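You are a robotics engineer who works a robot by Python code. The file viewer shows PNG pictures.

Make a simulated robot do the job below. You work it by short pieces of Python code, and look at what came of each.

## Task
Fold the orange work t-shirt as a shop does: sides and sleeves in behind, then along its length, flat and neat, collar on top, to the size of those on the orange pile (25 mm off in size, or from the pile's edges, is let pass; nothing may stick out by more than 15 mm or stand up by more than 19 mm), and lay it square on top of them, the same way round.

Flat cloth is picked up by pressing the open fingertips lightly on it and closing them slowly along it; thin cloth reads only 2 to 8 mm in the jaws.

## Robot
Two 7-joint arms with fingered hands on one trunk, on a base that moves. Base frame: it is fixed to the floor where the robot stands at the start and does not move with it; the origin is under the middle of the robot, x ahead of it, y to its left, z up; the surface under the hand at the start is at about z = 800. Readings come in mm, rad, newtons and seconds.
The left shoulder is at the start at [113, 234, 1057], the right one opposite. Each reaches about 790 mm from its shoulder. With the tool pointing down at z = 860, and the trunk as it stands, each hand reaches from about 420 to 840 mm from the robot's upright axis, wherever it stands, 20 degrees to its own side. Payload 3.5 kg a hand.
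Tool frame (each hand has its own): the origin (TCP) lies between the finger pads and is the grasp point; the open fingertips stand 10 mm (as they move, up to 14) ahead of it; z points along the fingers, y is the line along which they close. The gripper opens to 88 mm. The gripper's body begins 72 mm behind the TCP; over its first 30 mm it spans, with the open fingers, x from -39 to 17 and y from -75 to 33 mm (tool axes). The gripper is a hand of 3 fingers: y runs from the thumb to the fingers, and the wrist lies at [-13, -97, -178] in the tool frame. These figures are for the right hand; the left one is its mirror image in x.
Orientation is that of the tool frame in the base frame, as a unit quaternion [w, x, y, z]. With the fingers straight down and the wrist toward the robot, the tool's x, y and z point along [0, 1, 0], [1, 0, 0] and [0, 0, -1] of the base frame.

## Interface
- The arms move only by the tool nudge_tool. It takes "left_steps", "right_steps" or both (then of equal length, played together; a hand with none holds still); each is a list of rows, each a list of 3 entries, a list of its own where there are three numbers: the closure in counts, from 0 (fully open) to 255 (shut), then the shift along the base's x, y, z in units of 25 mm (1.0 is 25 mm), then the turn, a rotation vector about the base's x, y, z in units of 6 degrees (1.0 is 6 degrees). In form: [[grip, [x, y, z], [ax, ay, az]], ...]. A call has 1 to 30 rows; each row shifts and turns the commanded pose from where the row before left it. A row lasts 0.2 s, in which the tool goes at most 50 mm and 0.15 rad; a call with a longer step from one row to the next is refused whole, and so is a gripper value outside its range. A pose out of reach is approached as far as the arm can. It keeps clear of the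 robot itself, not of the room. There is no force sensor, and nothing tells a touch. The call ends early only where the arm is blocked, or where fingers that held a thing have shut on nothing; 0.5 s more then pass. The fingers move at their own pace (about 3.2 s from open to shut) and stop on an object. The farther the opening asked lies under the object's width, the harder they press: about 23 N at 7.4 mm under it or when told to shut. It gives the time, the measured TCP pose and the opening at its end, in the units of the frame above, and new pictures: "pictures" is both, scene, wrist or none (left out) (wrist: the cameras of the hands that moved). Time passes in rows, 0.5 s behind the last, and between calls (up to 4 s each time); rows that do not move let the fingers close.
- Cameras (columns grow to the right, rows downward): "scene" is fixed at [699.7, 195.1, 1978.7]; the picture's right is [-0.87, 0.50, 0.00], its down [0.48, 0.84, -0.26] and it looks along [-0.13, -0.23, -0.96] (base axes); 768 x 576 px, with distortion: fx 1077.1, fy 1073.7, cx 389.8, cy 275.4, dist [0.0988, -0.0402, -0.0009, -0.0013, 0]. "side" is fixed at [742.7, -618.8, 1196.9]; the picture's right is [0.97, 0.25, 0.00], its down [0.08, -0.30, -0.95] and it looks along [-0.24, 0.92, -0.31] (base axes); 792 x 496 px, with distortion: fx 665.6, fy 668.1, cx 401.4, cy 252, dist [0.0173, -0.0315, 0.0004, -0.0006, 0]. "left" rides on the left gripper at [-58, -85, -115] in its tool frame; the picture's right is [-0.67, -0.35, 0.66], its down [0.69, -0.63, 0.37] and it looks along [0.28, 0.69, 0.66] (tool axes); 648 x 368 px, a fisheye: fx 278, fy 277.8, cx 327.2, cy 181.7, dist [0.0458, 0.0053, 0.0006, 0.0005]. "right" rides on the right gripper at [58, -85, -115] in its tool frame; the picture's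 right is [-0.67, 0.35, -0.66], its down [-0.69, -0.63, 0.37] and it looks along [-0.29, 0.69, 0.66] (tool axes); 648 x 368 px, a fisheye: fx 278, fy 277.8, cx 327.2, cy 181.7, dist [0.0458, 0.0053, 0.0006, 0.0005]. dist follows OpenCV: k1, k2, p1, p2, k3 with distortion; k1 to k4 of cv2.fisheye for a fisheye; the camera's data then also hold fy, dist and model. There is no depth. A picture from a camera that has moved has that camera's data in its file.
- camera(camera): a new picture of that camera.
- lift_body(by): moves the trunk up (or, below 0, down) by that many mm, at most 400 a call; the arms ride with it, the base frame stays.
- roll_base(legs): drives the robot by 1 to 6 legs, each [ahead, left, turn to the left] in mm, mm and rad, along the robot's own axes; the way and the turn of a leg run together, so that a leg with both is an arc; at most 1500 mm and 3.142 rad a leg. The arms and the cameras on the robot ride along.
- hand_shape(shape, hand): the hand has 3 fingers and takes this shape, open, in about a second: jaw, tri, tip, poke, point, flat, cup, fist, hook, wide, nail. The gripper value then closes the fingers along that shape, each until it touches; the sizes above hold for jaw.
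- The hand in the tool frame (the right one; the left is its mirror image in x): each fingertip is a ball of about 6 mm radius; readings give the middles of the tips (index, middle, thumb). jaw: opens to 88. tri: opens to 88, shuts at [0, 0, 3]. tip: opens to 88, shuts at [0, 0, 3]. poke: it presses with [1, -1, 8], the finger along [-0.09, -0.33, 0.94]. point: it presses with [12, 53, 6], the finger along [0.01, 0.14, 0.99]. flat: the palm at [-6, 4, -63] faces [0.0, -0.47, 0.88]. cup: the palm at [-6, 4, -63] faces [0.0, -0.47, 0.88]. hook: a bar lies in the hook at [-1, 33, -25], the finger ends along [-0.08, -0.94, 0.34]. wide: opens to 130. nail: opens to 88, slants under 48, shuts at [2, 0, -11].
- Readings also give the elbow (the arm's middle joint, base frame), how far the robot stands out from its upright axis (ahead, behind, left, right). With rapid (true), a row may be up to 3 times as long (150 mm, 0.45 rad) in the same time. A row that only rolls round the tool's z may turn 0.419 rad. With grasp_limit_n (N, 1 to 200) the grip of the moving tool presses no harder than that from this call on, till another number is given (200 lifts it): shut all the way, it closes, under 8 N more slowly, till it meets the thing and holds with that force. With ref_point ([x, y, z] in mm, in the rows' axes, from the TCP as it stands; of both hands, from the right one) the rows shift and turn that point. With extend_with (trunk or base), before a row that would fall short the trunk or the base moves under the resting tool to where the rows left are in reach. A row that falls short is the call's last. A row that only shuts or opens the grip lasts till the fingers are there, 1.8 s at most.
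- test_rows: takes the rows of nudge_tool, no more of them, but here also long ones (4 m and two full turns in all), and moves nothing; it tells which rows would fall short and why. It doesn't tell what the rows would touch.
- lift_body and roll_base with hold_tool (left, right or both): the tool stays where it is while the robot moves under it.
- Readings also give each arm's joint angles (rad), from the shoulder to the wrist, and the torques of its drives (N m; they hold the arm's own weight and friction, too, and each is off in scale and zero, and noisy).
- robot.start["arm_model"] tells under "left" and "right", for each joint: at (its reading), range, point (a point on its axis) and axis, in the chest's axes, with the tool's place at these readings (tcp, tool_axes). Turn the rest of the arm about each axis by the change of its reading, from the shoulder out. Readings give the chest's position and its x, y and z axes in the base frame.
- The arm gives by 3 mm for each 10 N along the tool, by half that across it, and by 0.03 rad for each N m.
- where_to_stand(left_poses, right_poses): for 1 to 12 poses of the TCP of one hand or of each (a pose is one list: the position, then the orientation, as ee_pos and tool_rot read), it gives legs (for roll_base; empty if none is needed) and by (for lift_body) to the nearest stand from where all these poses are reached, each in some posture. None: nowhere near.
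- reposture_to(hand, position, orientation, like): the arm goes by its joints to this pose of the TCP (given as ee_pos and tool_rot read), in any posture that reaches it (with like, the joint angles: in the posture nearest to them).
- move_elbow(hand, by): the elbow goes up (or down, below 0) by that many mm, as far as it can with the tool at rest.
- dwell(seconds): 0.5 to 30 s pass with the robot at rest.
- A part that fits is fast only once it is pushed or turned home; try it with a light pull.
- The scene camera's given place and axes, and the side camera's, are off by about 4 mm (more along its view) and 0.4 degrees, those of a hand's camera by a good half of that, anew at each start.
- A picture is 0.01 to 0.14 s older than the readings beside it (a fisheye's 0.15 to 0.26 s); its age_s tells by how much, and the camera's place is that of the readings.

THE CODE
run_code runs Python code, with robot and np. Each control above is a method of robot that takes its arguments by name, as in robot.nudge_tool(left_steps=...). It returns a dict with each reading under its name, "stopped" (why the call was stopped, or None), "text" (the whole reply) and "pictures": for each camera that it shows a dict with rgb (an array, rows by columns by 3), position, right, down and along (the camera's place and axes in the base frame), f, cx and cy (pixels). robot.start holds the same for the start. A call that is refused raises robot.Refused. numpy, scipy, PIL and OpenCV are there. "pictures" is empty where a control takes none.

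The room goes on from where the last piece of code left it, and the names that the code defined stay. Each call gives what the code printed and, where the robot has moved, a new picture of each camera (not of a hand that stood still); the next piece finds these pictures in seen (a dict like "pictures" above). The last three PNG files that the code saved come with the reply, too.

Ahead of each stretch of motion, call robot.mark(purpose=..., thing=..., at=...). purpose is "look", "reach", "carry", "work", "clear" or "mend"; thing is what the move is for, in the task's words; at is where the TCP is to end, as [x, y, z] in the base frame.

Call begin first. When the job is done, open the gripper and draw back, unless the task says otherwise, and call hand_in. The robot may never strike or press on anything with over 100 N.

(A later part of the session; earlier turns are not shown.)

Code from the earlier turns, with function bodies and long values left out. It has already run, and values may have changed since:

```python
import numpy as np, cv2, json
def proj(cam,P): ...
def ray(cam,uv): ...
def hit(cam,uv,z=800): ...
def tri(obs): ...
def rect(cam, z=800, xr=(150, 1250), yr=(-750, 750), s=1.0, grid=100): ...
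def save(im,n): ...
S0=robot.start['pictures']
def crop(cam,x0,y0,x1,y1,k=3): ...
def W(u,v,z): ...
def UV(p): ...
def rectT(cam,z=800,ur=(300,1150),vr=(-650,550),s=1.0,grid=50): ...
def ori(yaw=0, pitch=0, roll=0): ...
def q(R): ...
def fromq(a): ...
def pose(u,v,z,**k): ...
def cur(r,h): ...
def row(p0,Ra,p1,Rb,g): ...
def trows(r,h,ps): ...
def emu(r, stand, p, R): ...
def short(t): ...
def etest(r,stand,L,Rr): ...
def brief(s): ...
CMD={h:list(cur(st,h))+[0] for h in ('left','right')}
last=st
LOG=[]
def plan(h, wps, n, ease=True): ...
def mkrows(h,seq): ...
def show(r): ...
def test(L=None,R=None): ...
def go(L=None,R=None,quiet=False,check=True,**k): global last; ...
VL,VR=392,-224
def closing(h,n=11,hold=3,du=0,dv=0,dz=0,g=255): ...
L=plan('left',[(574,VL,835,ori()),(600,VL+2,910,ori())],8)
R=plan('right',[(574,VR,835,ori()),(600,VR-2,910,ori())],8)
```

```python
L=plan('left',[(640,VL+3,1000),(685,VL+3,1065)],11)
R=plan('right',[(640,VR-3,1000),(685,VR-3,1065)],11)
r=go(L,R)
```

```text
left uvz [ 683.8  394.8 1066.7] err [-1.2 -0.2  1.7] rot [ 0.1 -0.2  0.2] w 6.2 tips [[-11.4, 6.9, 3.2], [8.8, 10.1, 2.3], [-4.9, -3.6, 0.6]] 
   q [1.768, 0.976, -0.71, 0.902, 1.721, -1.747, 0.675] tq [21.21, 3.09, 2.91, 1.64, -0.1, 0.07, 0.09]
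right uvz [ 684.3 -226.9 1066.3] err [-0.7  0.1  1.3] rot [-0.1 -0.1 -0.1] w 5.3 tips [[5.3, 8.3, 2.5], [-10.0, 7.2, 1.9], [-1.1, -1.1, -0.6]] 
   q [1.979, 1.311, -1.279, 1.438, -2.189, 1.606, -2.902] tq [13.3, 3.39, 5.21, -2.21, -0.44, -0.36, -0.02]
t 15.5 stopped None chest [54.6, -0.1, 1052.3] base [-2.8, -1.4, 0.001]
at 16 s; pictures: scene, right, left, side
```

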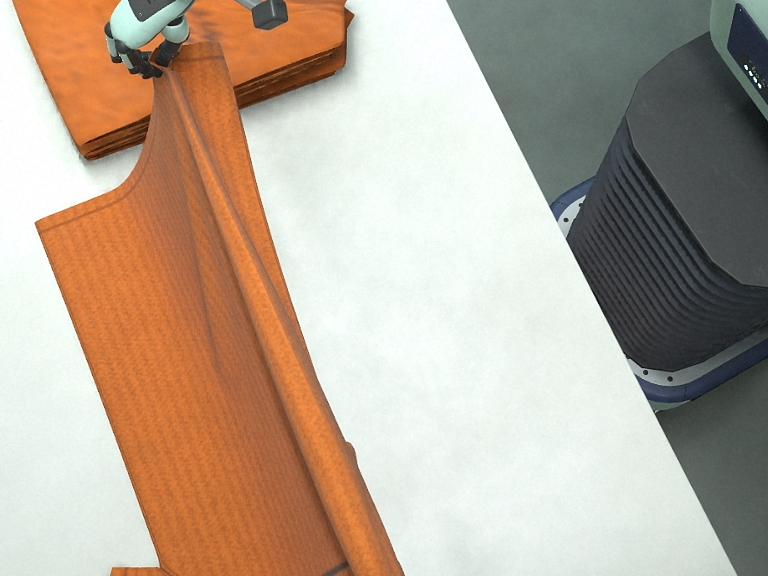

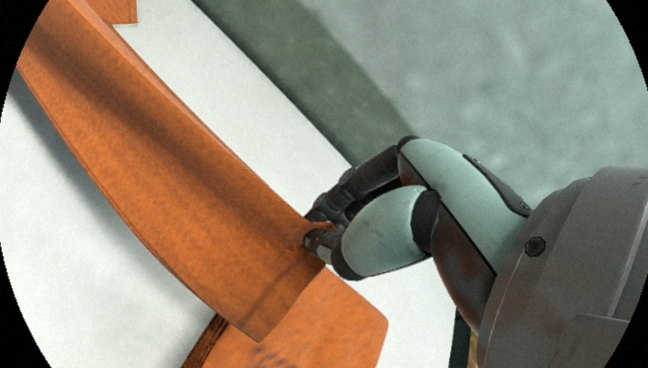

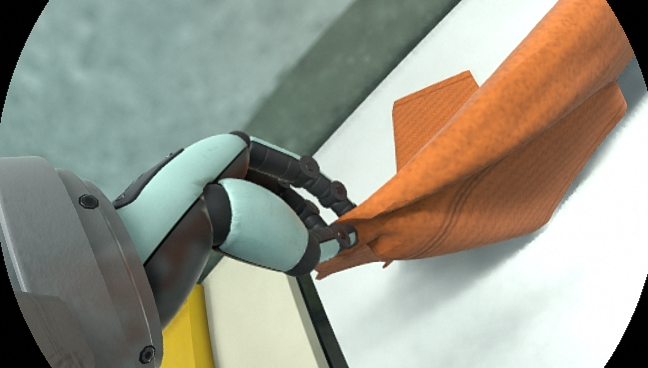

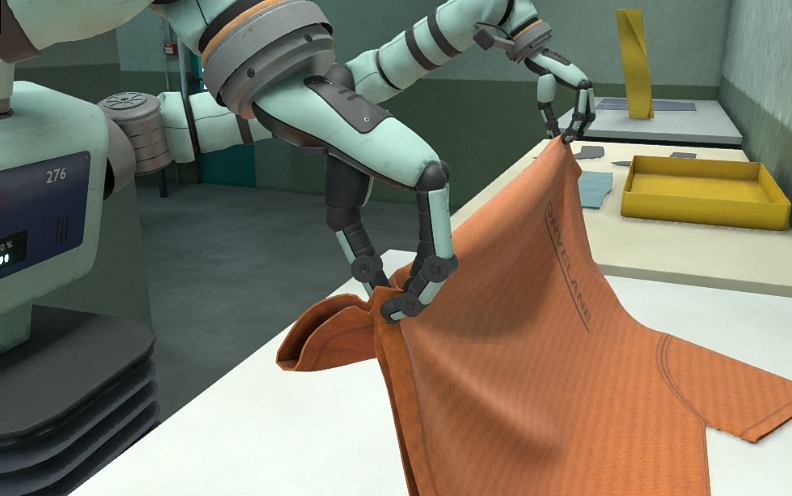

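```python
S2=dict(seen)
save(crop(S2['side'],260,230,520,496,4),'a.png')
save(crop(S2['left'],290,0,648,320,3),'b.png')
save(crop(S2['scene'],80,0,420,576,2),'c.png')
p,e=tri([(S2['scene'],(218,42)),(S2['right'],(258,342)),(S2['side'],(283,369))]);print('hem flap corner',UV(p),e)
for uv in [(548,224),(627,108),(617,82)]:
    print([UV(hit(S2['left'],[uv],z))[0].round(0) for z in (800,830,860)])
for uv in [(352,447),(356,462),(300,345)]:
    print([UV(hit(S2['scene'],[uv],z))[0].round(0) for z in (800,860,920,980)])
```

```text
hem flap corner [ 627.29262665 -248.95318337 1022.2786304 ] [[0.6, 1.0], [1.6, -1.1], [-2.1, -0.0]]
[array([665., 270., 800.]), array([660., 275., 830.]), array([655., 280., 860.])]
[array([687.,  71., 800.]), array([680.,  92., 830.]), array([673., 113., 860.])]
[array([721.,  41., 800.]), array([711.,  64., 830.]), array([702.,  88., 860.])]
[array([659., 138., 800.]), array([660., 145., 860.]), array([660., 152., 920.]), array([661., 158., 980.])]
[array([661., 154., 800.]), array([662., 160., 860.]), array([662., 166., 920.]), array([663., 172., 980.])]
[array([668.,  11., 800.]), array([668.,  24., 860.]), array([669.,  37., 920.]), array([669.,  51., 980.])]
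at 16 s; pictures: a.png, b.png, c.png
```

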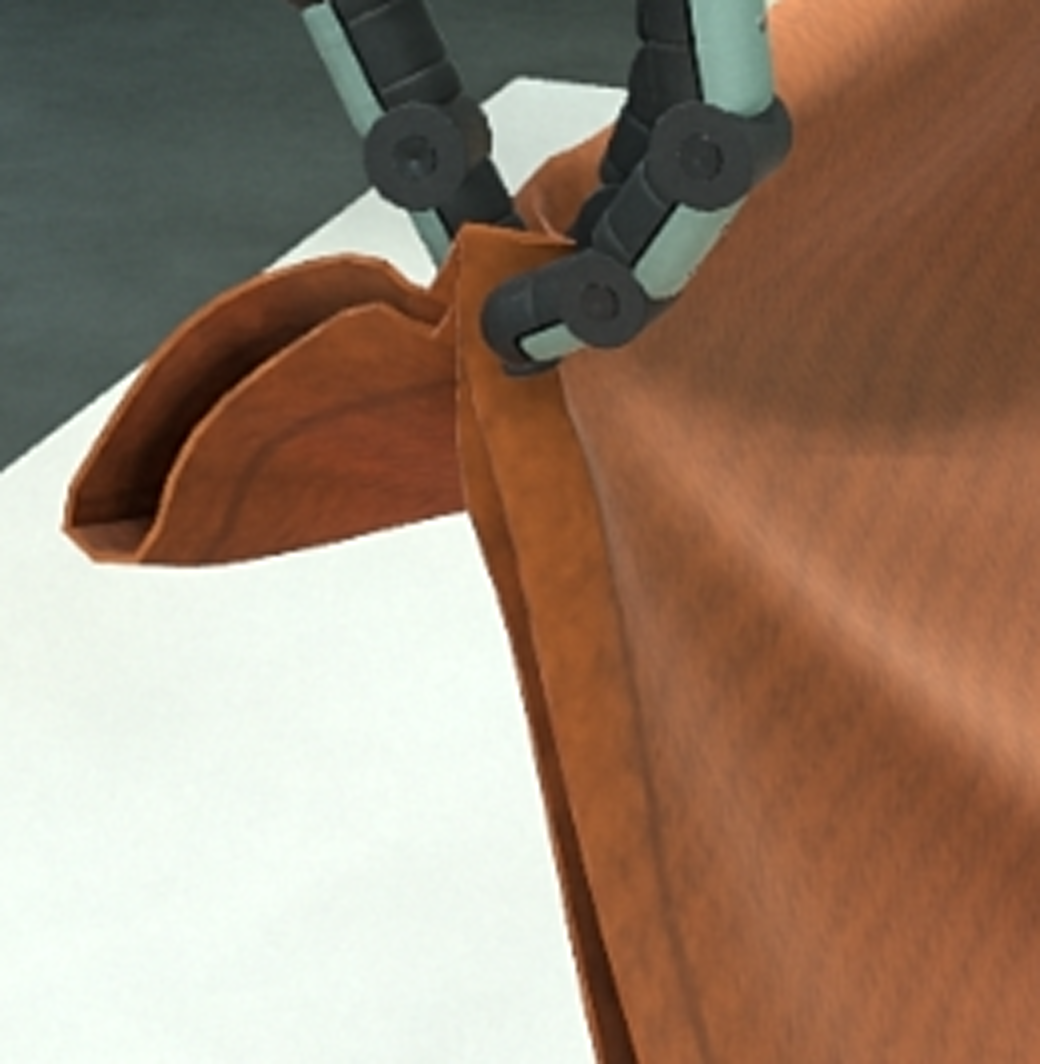

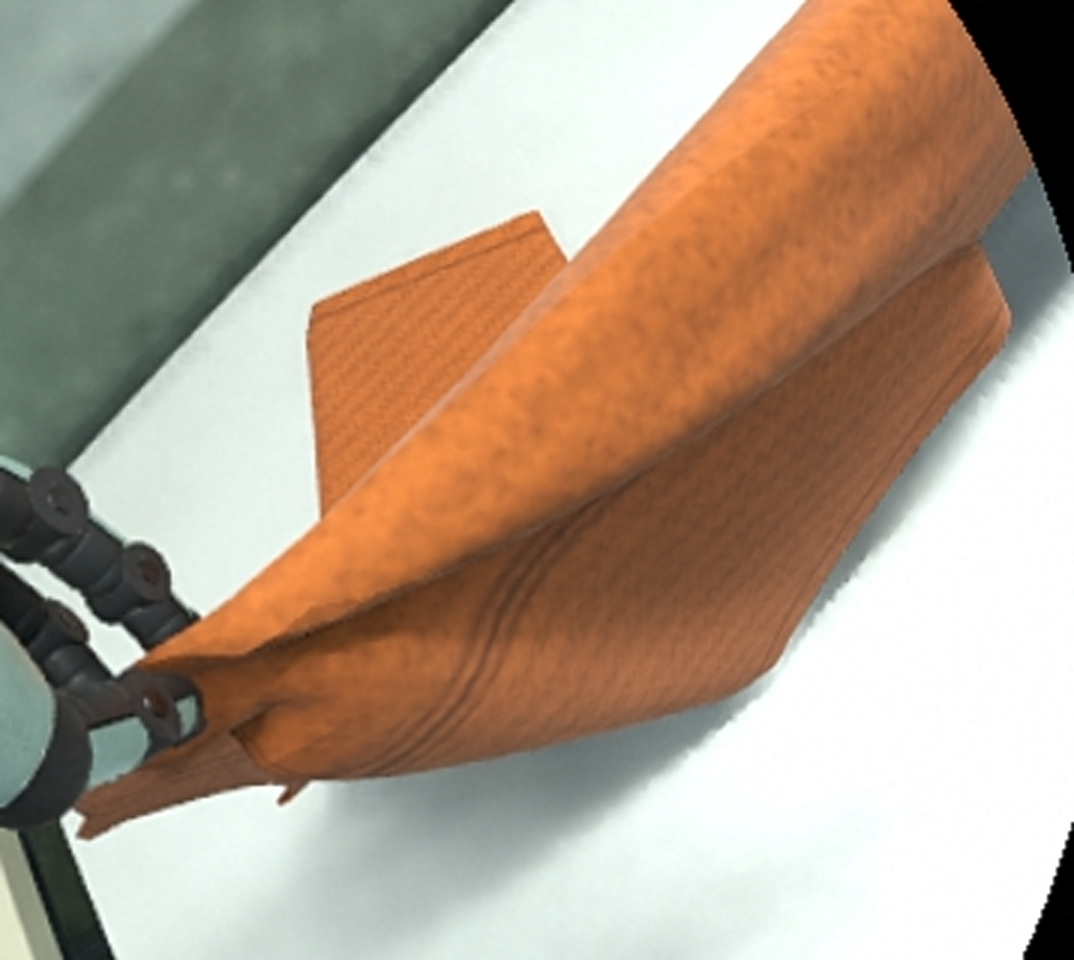

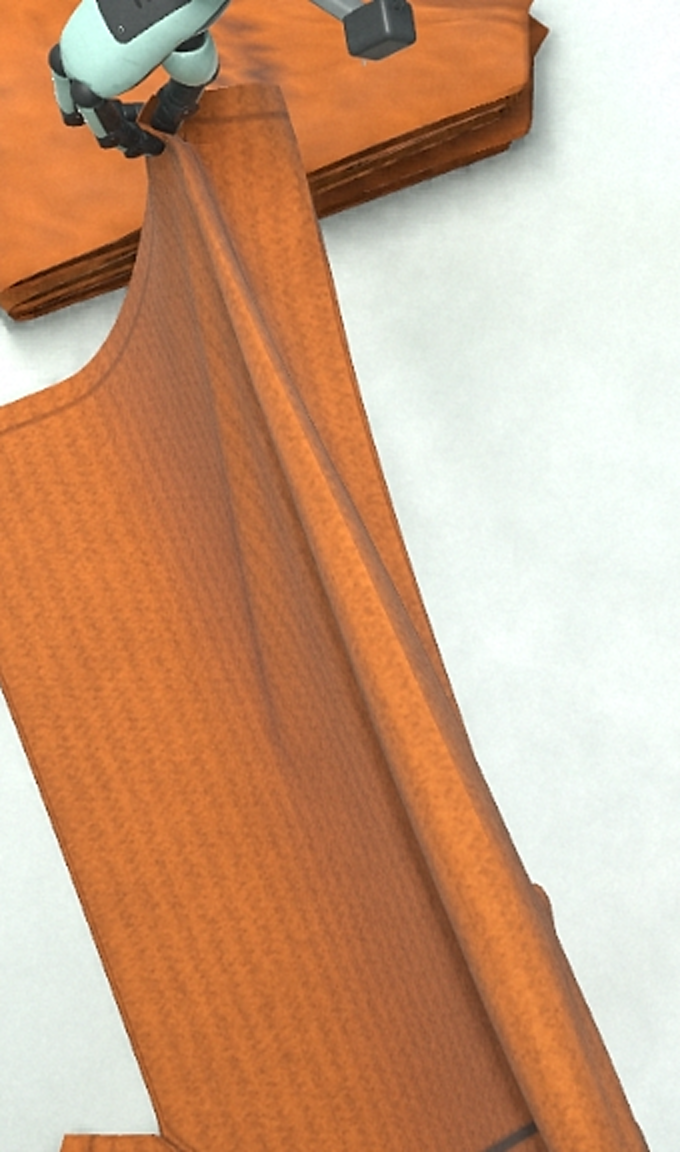

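```python
def lay1(h,v,ue,pt,yaw=0,n=28):
    return plan(h,[(ue+205,v,1020,ori(yaw*.2,pt*.3)),(ue+150,v,950,ori(yaw*.6,pt*.8)),(ue+100,v,895,ori(yaw,pt)),(ue+45,v,845,ori(yaw,pt)),(ue,v,822,ori(yaw,pt))],n)
for ue in (450,470):
  for pt in (0,15,30,45):
    print(ue,pt,brief(test(lay1('left',VL+3,ue,pt),lay1('right',VR-3,ue,pt)))[:260])
for yaw in (-20,20):
  for pt in (15,30):
    print('yaw',yaw,pt,brief(test(None,lay1('right',VR-3,460,pt,yaw)))[:260])
print(last['right_elbow'],last['left_elbow'])
```

```text
450 0 R rows 27 [row 27: joint 4, 5 at its end (1 is at the sh] 6.0
450 15 R rows 19, 20, 21, 22, 23, 24, 25, 26 [row 19: joint 5 at its end (1 is at the shoul] 14.0
450 30 R rows 13, 14, 15, 16, 17, 18, 19, 20, 21, 22, 23, 24, 25, 26, 28 [row 13: joint 5 at its end (1 is at the shoul] 12.0
450 45 R rows 10, 11, 12, 13, 14, 15, 16, 17, 18, 19, 20, 21, 22, 23, 24, 25, 26, 28 [row 10: joint 5 at its end (1 is at the shoul] 4.0
470 0 every row is in reach | 
470 15 R rows 19, 20, 21, 22, 23, 24, 25, 26, 28 [row 19: joint 5 at its end (1 is at the shoul] 9.0
470 30 R rows 13, 14, 15, 16, 17, 18, 19, 20, 21, 22, 23, 24, 25, 26, 28 [row 13: joint 5 at its end (1 is at the shoul] 13.0
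470 45 R rows 10, 11, 12, 13, 14, 15, 16, 17, 18, 19, 20, 21, 22, 23, 24, 25, 26, 28 [row 10: joint 5 at its end (1 is at the shoul] 8.0
yaw -20 15 R rows 20, 21, 22, 23, 24, 25, 27 [row 20: joint 3, 5 at its end (1 is at the sh] 9.0
yaw -20 30 R rows 13, 14, 15, 16, 17, 18, 19, 20, 21, 22, 23, 24, 26 [row 13: joint 3, 5 at its end (1 is at the sh] 13.0
yaw 20 15 R rows 28 [row 28: joint 4, 5 at its end (1 is at the sh] 4.0
yaw 20 30 R rows 27 [row 27: joint 4, 5, 7 at its end (1 is at the] 6.0
[310.0, -438.0, 1164.0] [373.0, 379.0, 1112.0]
at 16 s; pictures: scene, side
```

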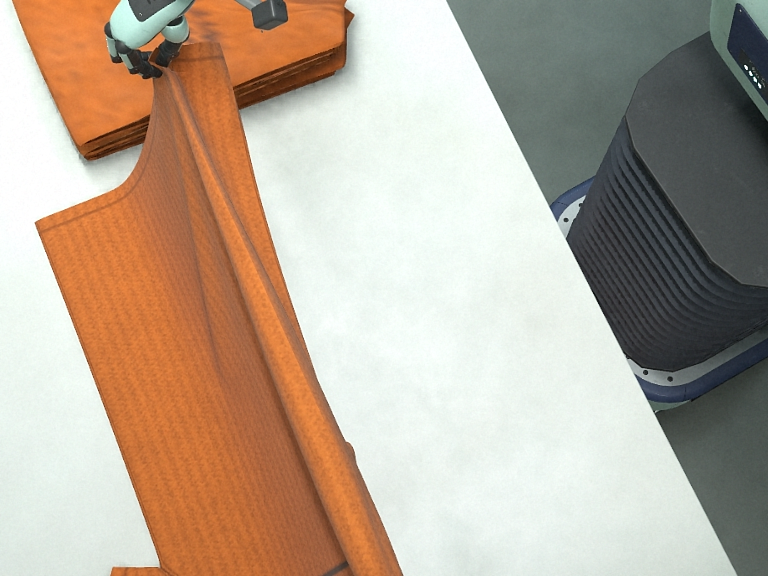

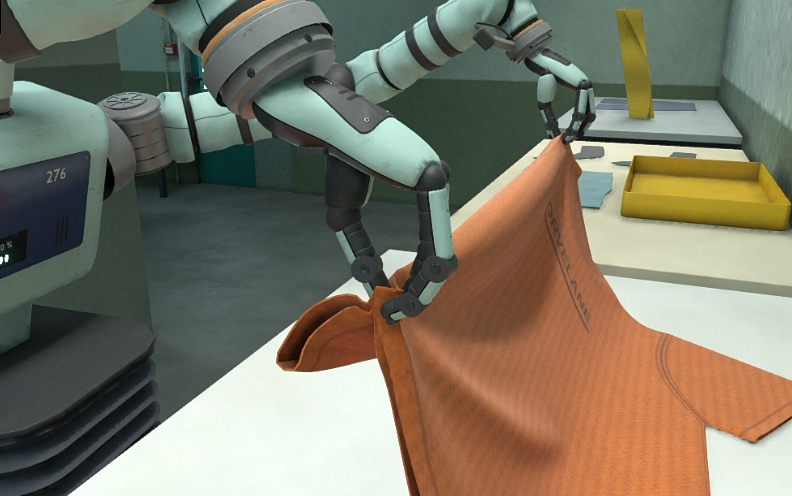

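```python
robot.mark(purpose='work',thing='fold the near side and sleeve of the orange t-shirt in behind',at=W(478,VL,822).tolist())
def p1(h,v,yaw): return plan(h,[(695,v,1035,ori(yaw*.3,10)),(675,v,995,ori(yaw*.6,20)),(630,v,940,ori(yaw,30)),(580,v,888,ori(yaw,30))],18)
L=p1('left',VL+3,0);R=p1('right',VR-3,20)
def p2(v,yaw): return [(W(580-102*f,v,888-66*f),ori(yaw,30),255) for f in np.linspace(0.1,1,10)]
print(test(L+p2(VL+3,0),R+p2(VR-3,20)))
r=go(L,R)
```

```text
every row is in reach | 
left uvz [578.9 394.3 889.8] err [-1.1 -0.7  1.8] rot [-0.2 -0.1  0.1] w 6.0 tips [[-12.0, 8.5, 2.4], [8.9, 10.1, 2.8], [-4.9, -3.6, 0.6]] 
   q [0.665, 1.374, -0.405, 1.993, 0.745, -0.829, 1.197] tq [12.35, 6.27, 4.01, 0.75, -0.25, 0.02, 0.02]
right uvz [ 579.5 -227.5  889.6] err [-0.5 -0.5  1.6] rot [0.2 0.2 0.1] w 4.8 tips [[5.6, 9.2, 3.8], [-8.3, 6.9, 1.7], [-1.4, -0.2, -0.1]] 
   q [0.417, 1.482, -0.243, 2.244, -2.854, 0.782, -2.278] tq [7.03, 9.25, 5.45, -0.56, -0.48, -0.29, 0.06]
t 20.2 stopped None chest [53.3, -0.0, 1051.1] base [-2.8, -1.4, 0.001]
at 20 s; pictures: scene, right, left, side
```

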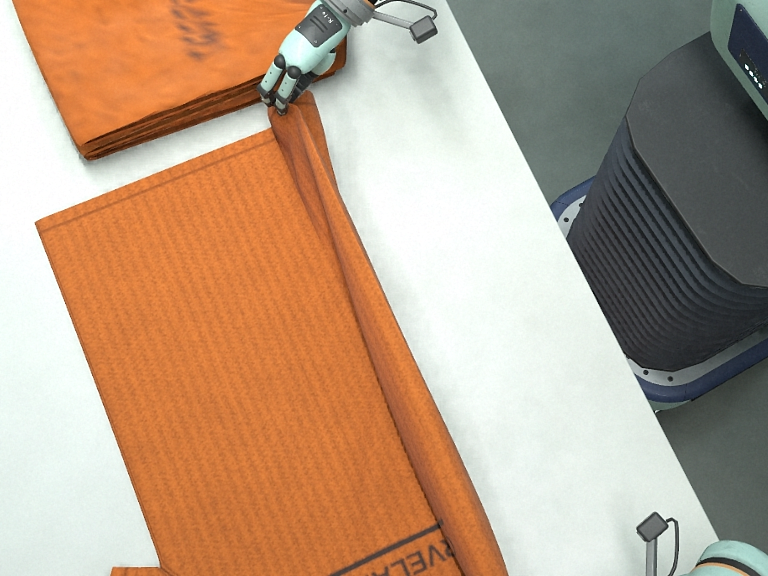

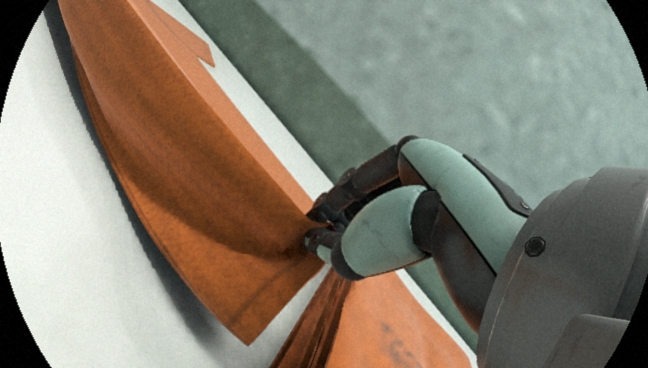

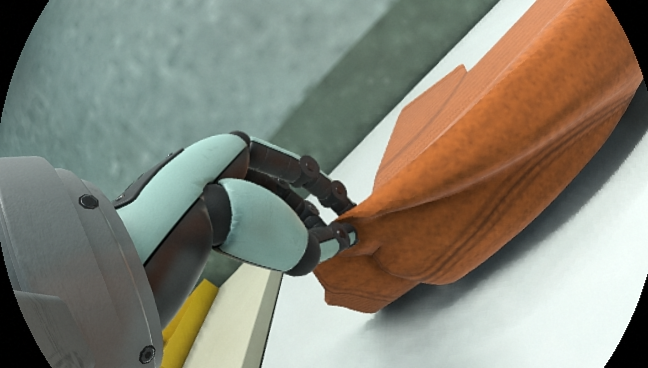

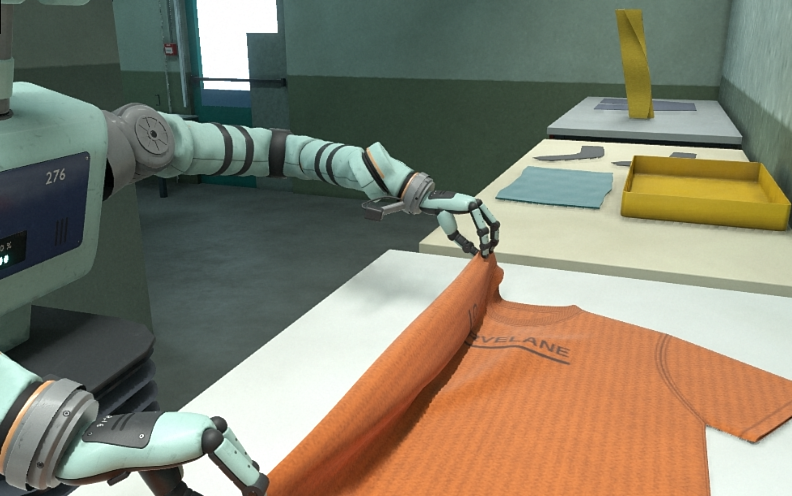

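```python
S3=dict(seen)
p,e=tri([(S3['scene'],(311,91)),(S3['right'],(248,346))]);print('hem flap corner',UV(p),e)
for uv in [(200,296),(160,240),(125,185),(100,130),(80,80)]:
    print([UV(hit(S3['right'],[uv],z))[0].round(0) for z in (802,815,830)])
print(UV(hit(S3['scene'],[(35,224),(160,567)],802)))
save(crop(S3['right'],30,0,400,368,3),'a.png')
```

```text
hem flap corner [ 542.67985688 -252.1315127   833.2263421 ] [[0.8, 1.3], [3.0, 1.4]]
[array([ 568., -213.,  802.]), array([ 556., -214.,  815.]), array([ 542., -214.,  830.])]
[array([ 569., -167.,  802.]), array([ 557., -172.,  815.]), array([ 543., -177.,  830.])]
[array([ 568., -119.,  802.]), array([ 556., -128.,  815.]), array([ 543., -138.,  830.])]
[array([572., -64., 802.]), array([560., -78., 815.]), array([546., -93., 830.])]
[array([575.,   0., 802.]), array([562., -19., 815.]), array([548., -42., 830.])]
[[ 889.35440433 -239.04029315  802.        ]
 [ 890.42719551  171.83447688  802.        ]]
at 20 s; pictures: a.png
```

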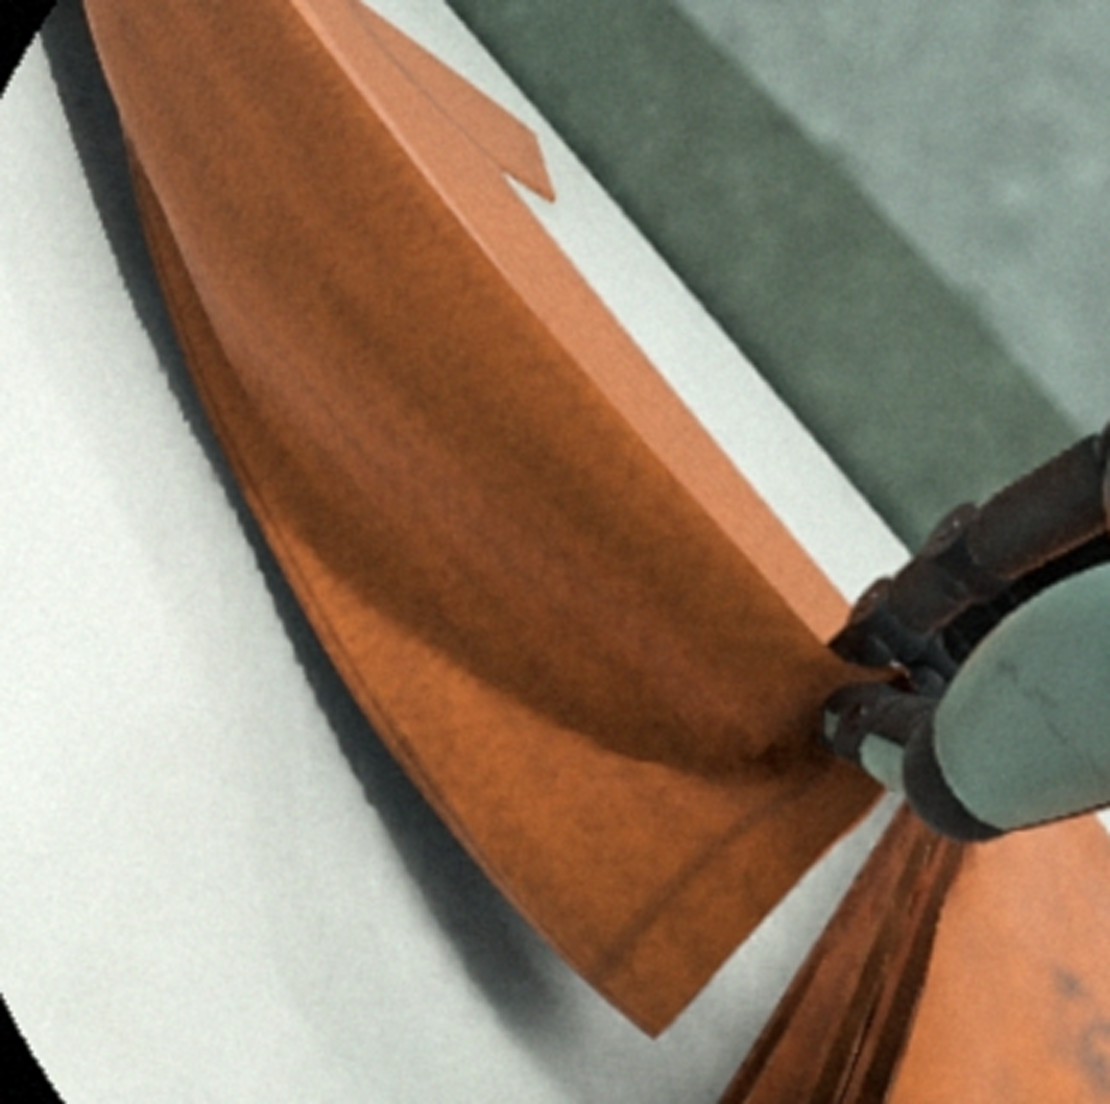

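```python
def p3(h,v,yaw,pt,ue=478): return plan(h,[(560,v,868,ori(yaw,pt)),(525,v,850,ori(yaw,pt)),(ue,v,826,ori(yaw,pt))],14)
for yaw in (20,28,36):
  for pt in (36,42,50):
    print(yaw,pt,brief(test(None,p3('right',VR-3,yaw,pt)))[:200])
print(brief(test(p3('left',VL+3,0,45),None)))
```

```text
20 36 every row is in reach | 
20 42 R rows 13 [row 13: joint 5, 7 at its end (1 is at the sh] 7.0
20 50 every row is in reach | 
28 36 every row is in reach | 
28 42 every row is in reach | 
28 50 every row is in reach | 
36 36 every row is in reach | 
36 42 every row is in reach | 
36 50 every row is in reach | 
every row is in reach |
at 21 s; pictures: scene, side
```

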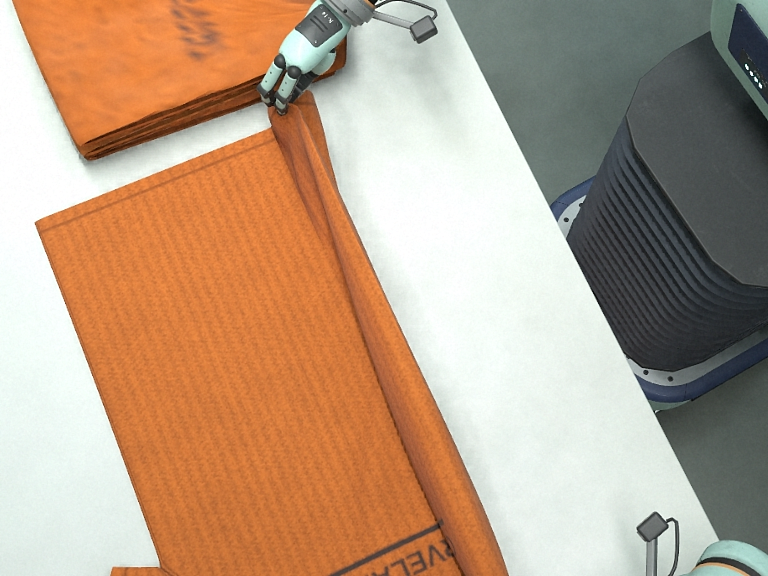

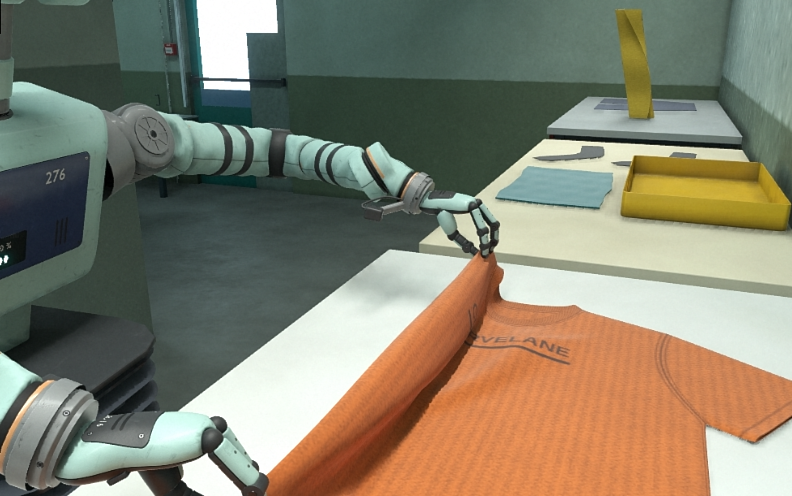

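```python
def p3(h,v,yaw,pt): return plan(h,[(572,v,872,ori(yaw,pt),None,1.0),(550,v,860,ori(yaw,pt),None,1.6),(515,v,848,ori(yaw,pt),None,2.4)],12)
r=go(p3('left',VL+3,0,42),p3('right',VR-3,26,48))
```

```text
left uvz [514.3 394.5 849.4] err [-0.7 -0.5  1.4] rot [-0.2  0.3 -0.1] w 5.8 tips [[-12.0, 8.5, 2.4], [8.9, 10.1, 2.8], [-4.9, -3.6, 0.6]] 
   q [0.154, 1.159, -0.086, 2.166, 0.187, -0.651, 1.292] tq [7.7, 5.29, 3.7, 2.12, -0.25, 0.06, 0.0]
right uvz [ 514.3 -227.   849.2] err [-0.7 -0.   1.2] rot [ 0.   0.2 -0.2] w 4.6 tips [[6.1, 9.2, 2.8], [-9.0, 8.1, 2.3], [0.1, 0.0, 0.1]] 
   q [-0.098, 0.901, 0.094, 2.327, -2.882, 0.374, -2.698] tq [2.63, 7.14, 4.09, 2.66, -0.19, -0.46, 0.0]
t 24.1 stopped None chest [52.3, 0.2, 1051.4] base [-2.8, -1.4, 0.001]
at 24 s; pictures: scene, right, left, side
```

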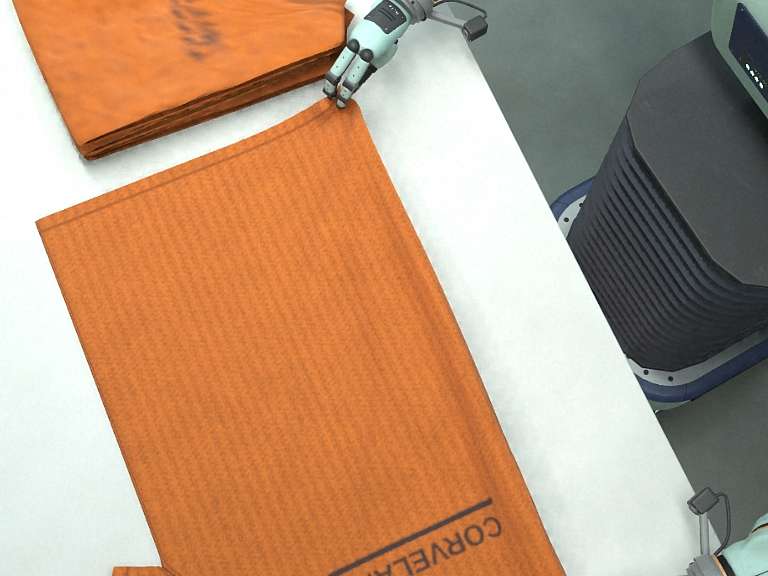

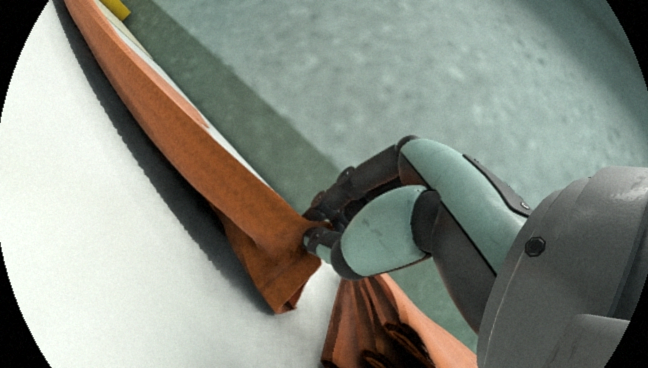

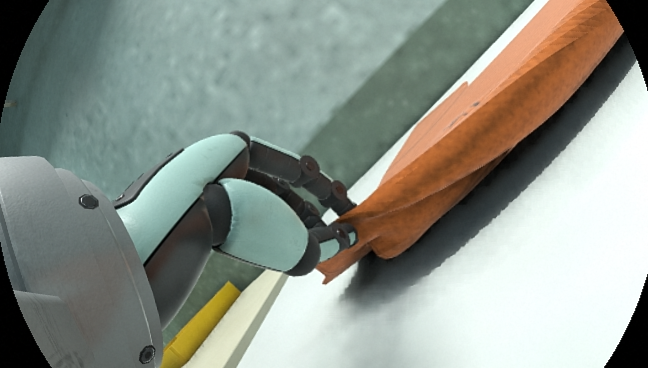

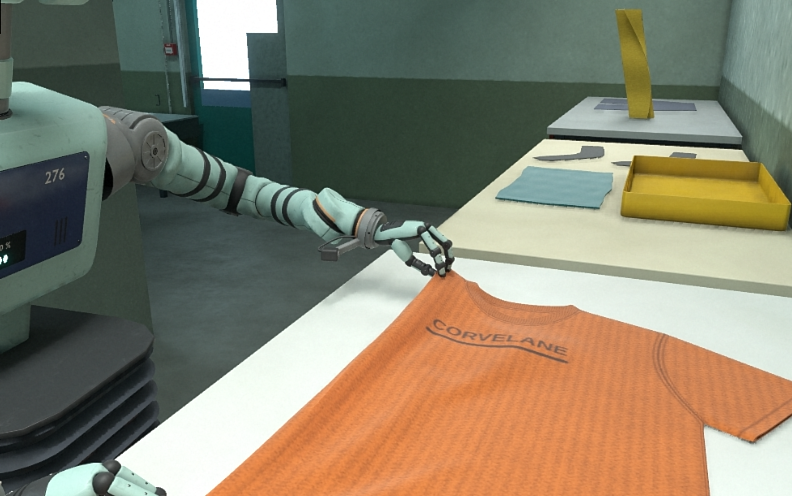

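```python
def p4(h,v,yaw,pt,ue): return plan(h,[(490,v,834,ori(yaw,pt+4)),(ue,v,820,ori(yaw,pt))],9)
for ue in (460,465,470):
    t=test(p4('left',VL+3,0,36,ue),p4('right',VR-3,26,38,ue));print(ue,brief(t))
    if 'every row' in t: break
r=go(p4('left',VL+3,0,36,ue),p4('right',VR-3,26,38,ue))
```

```text
460 every row is in reach | 
left uvz [459.3 394.3 821.9] err [-0.7 -0.7  1.9] rot [ 0.1 -0.3 -0.1] w 5.3 tips [[-3.5, 9.9, 3.2], [9.1, 8.2, 1.7], [-0.3, -3.4, 0.7]] 
   q [-0.07, 1.211, 0.0, 2.283, 0.183, -0.667, 1.335] tq [4.03, 5.62, 3.68, 2.13, -0.36, -0.09, 0.06]
right uvz [ 458.8 -227.   821.6] err [-1.2 -0.   1.6] rot [ 0.2 -0.1 -0.1] w 4.6 tips [[6.1, 9.2, 2.8], [-9.0, 8.1, 2.3], [0.1, 0.0, 0.1]] 
   q [-0.265, 0.927, 0.129, 2.468, -2.882, 0.52, -2.763] tq [0.31, 5.65, 3.61, 2.2, -0.3, -0.33, -0.03]
t 26.5 stopped None chest [52.4, 0.1, 1050.2] base [-2.8, -1.4, 0.001]
at 27 s; pictures: scene, right, left, side
```

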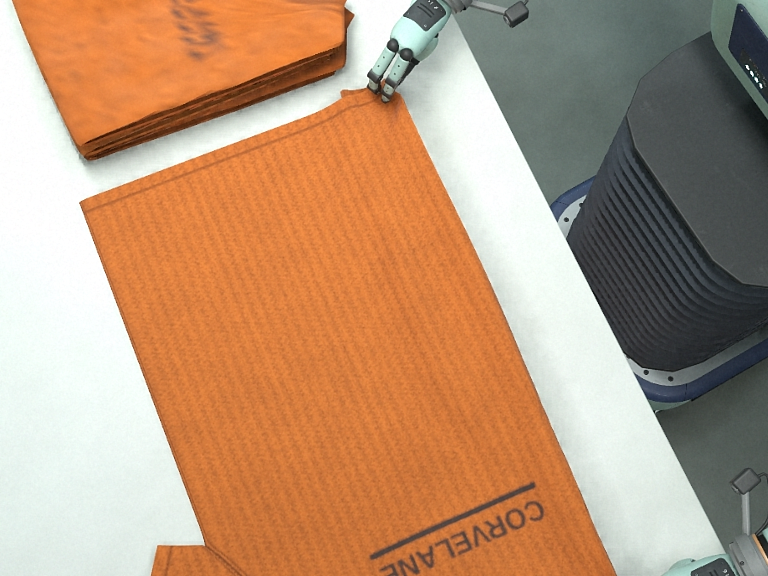

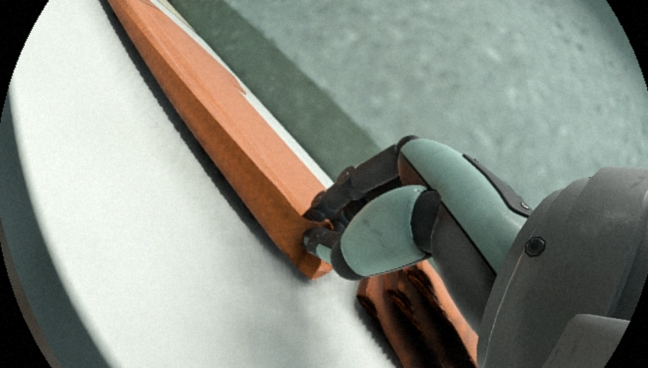

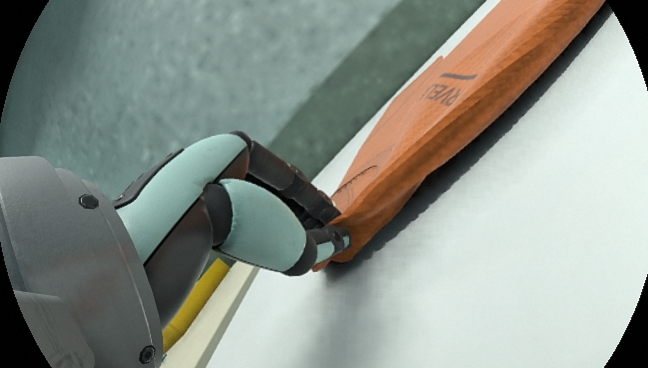

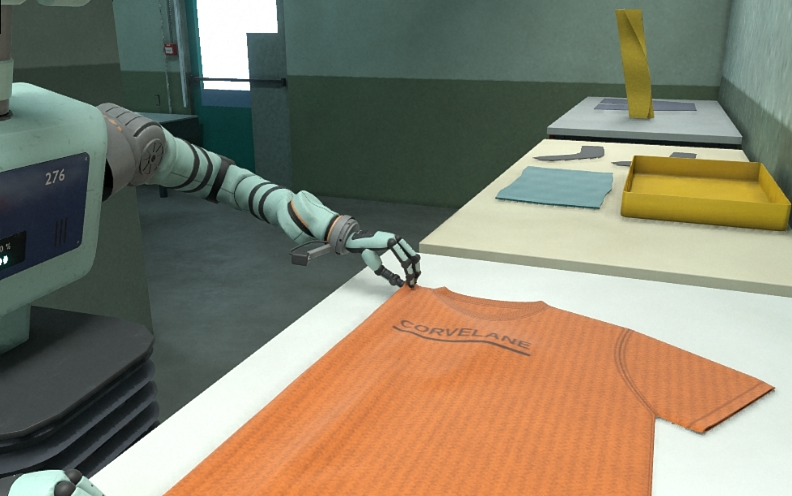

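```python
S4=dict(seen)
save(rectT(S4['scene'],ur=(380,1000),vr=(-350,480),s=1.5),'a.png')
save(np.hstack([crop(S4['scene'],300,50,450,150,5),crop(S4['right'],260,200,360,300,5)]),'b.png')
save(crop(S4['side'],300,230,620,430,4),'c.png')
```

```text
at 27 s; pictures: a.png, b.png, c.png
```

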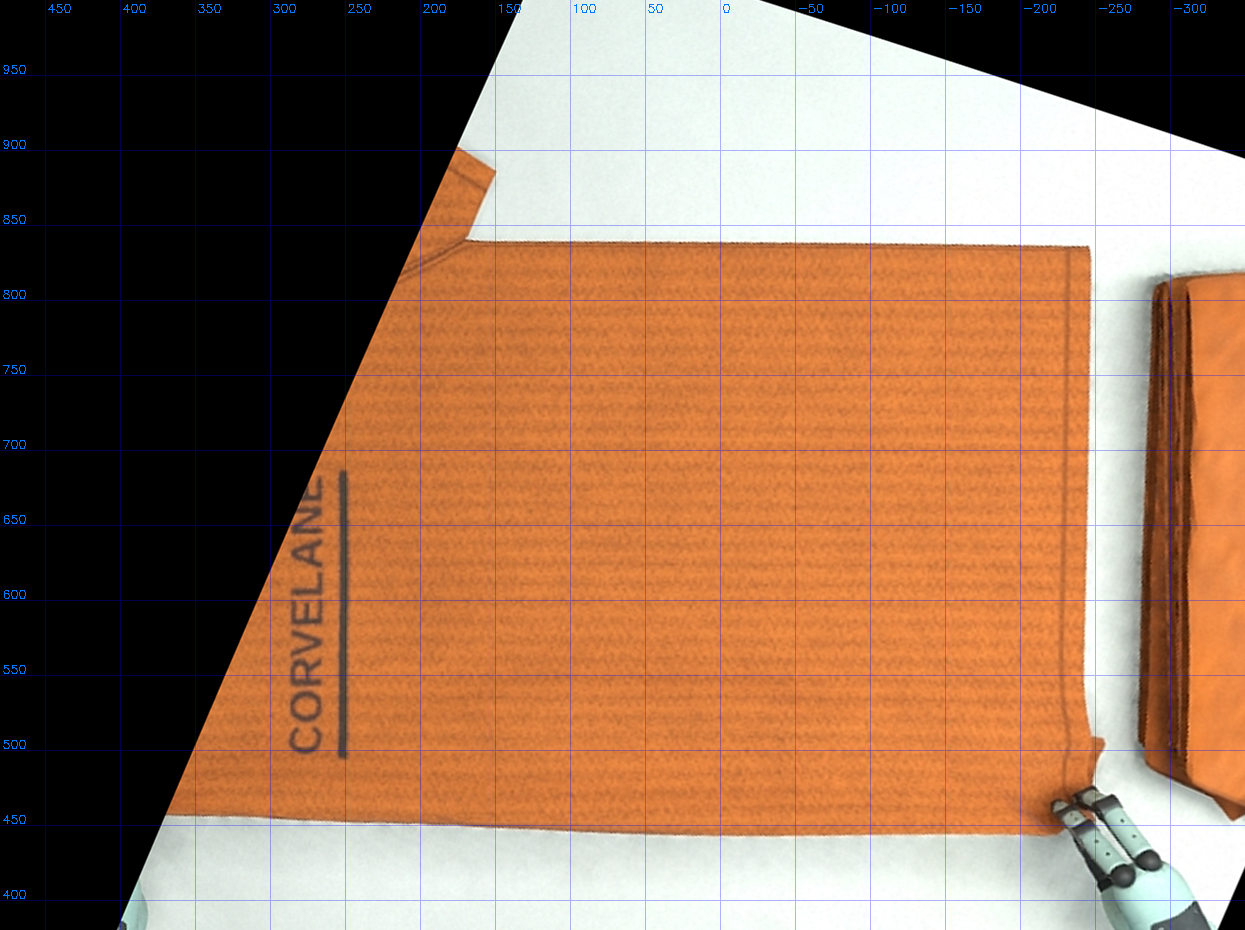

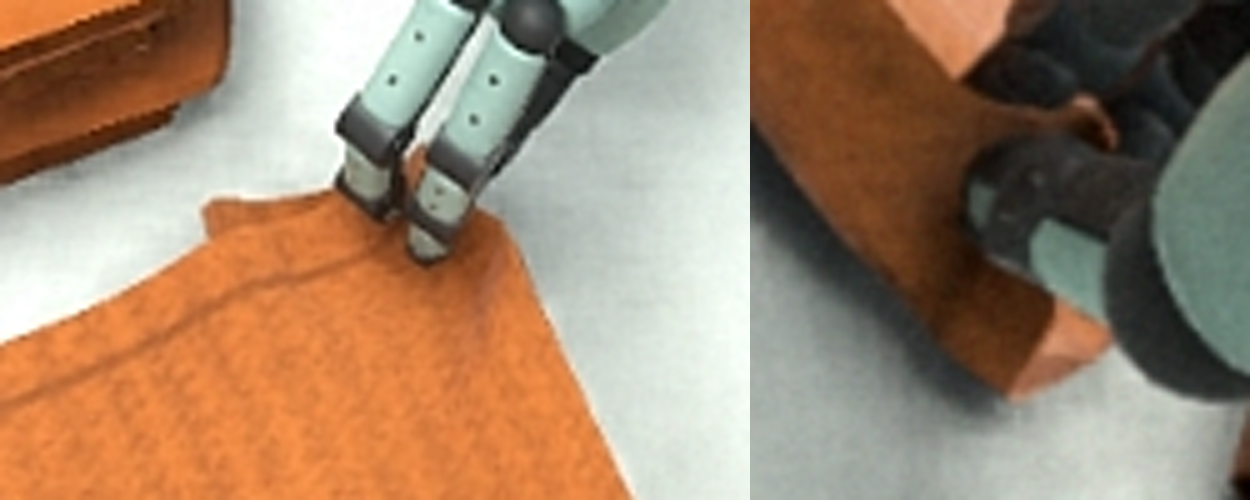

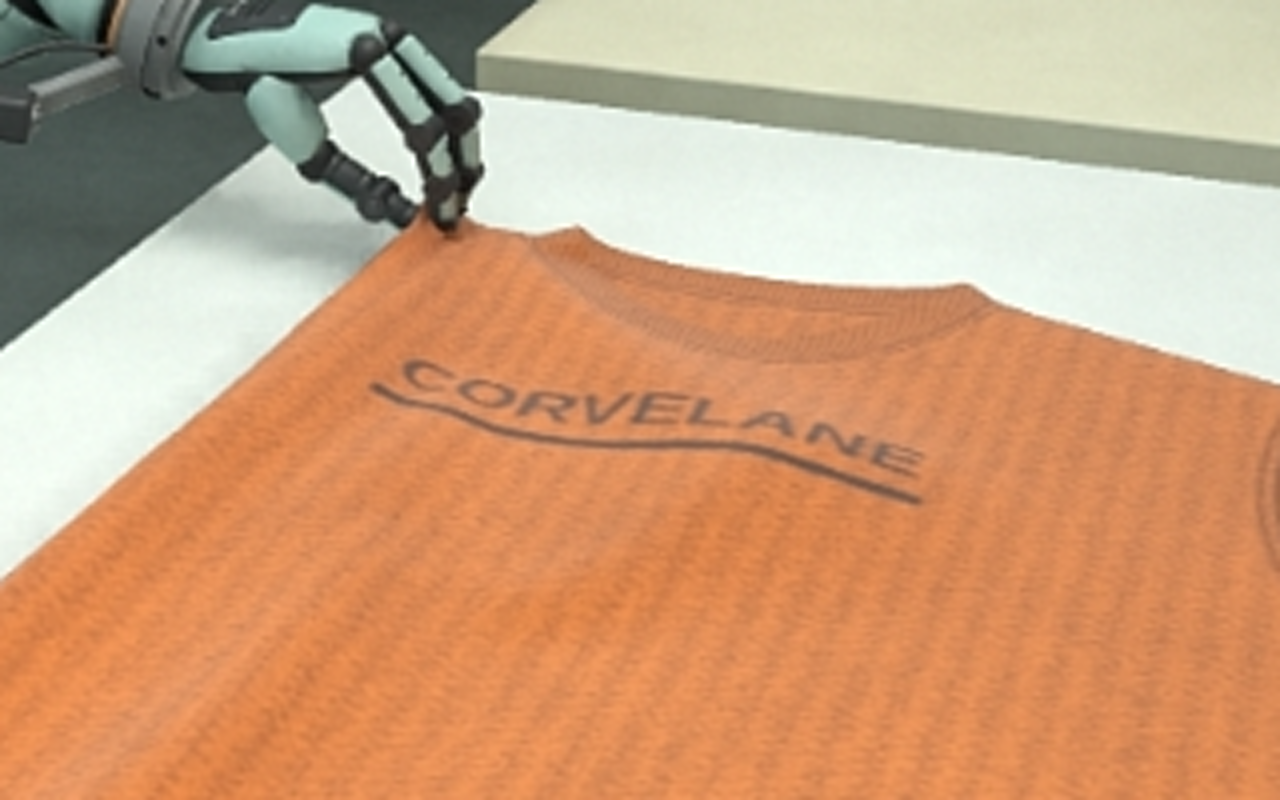

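```python
def lineprof(S,u0,u1,vs=(240,265)):
    out=[]
    for u in np.arange(u0,u1,10):
        def dark(cam,zs,vf):
            P=np.array([W(u+du,vf(z),z) for z in zs for du in (-2,0,2)]);uv=proj(cam,P).astype(np.float32)
            g=cv2.remap(np.ascontiguousarray(cam['rgb'][...,0]),uv[:,0][None],uv[:,1][None],cv2.INTER_LINEAR)[0].astype(float).reshape(-1,3).mean(1)
            return g
        vv=np.arange(vs[0],vs[1],0.25)
        P=np.array([W(u,v,808) for v in vv]);uv=proj(S['scene'],P).astype(np.float32)
        g=cv2.remap(np.ascontiguousarray(S['scene']['rgb'][...,0]),uv[:,0][None],uv[:,1][None],cv2.INTER_LINEAR)[0].astype(float)
        w=np.clip(g.max()-g-0.5*(g.max()-g.min()),0,None);v=(w*vv).sum()/w.sum()
        zs=np.arange(792,835,0.25);g=dark(S['side'],zs,lambda z:v)
        thr=g.min()+0.35*(np.median(g[:12])-g.min()); i=np.argmax(g<thr); j=i
        while j<len(g)-1 and g[j]<thr:j+=1
        out.append((int(u),round(v,1),round(zs[(i+j)//2],1)))
    return out
print(lineprof(S4,500,690))
print(lineprof(S0,620,730))
save(crop(S3['left'],300,100,648,340,3),'a.png')
save(crop(LOG[-2]['pictures']['left'] if LOG[-2]['pictures'] else S4['left'],300,0,648,300,3),'b.png')
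```

```text
[(500, np.float64(252.2), np.float64(810.0)), (510, np.float64(251.9), np.float64(809.5)), (520, np.float64(251.8), np.float64(808.8)), (530, np.float64(251.9), np.float64(806.0)), (540, np.float64(251.6), np.float64(804.8)), (550, np.float64(251.9), np.float64(804.2)), (560, np.float64(251.7), np.float64(804.8)), (570, np.float64(251.5), np.float64(805.5)), (580, np.float64(251.6), np.float64(806.8)), (590, np.float64(251.5), np.float64(808.8)), (600, np.float64(251.1), np.float64(810.8)), (610, np.float64(251.1), np.float64(812.5)), (620, np.float64(251.1), np.float64(813.5)), (630, np.float64(251.2), np.float64(813.0)), (640, np.float64(251.2), np.float64(811.5)), (650, np.float64(251.2), np.float64(809.8)), (660, np.float64(251.5), np.float64(807.8)), (670, np.float64(251.4), np.float64(806.2)), (680, np.float64(251.8), np.float64(804.8))]
[(620, np.float64(252.6), np.float64(800.0)), (630, np.float64(252.4), np.float64(800.2)), (640, np.float64(252.3), np.float64(800.0)), (650, np.float64(252.4), np.float64(800.2)), (660, np.float64(252.3), np.float64(800.2)), (670, np.float64(252.4), np.float64(800.0)), (680, np.float64(252.3), np.float64(800.2)), (690, np.float64(252.2), np.float64(800.2)), (700, np.float64(252.3), np.float64(800.2)), (710, np.float64(261.3), np.float64(795.8)), (720, np.float64(260.2), np.float64(796.2))]
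at 27 s; pictures: a.png, b.png
```

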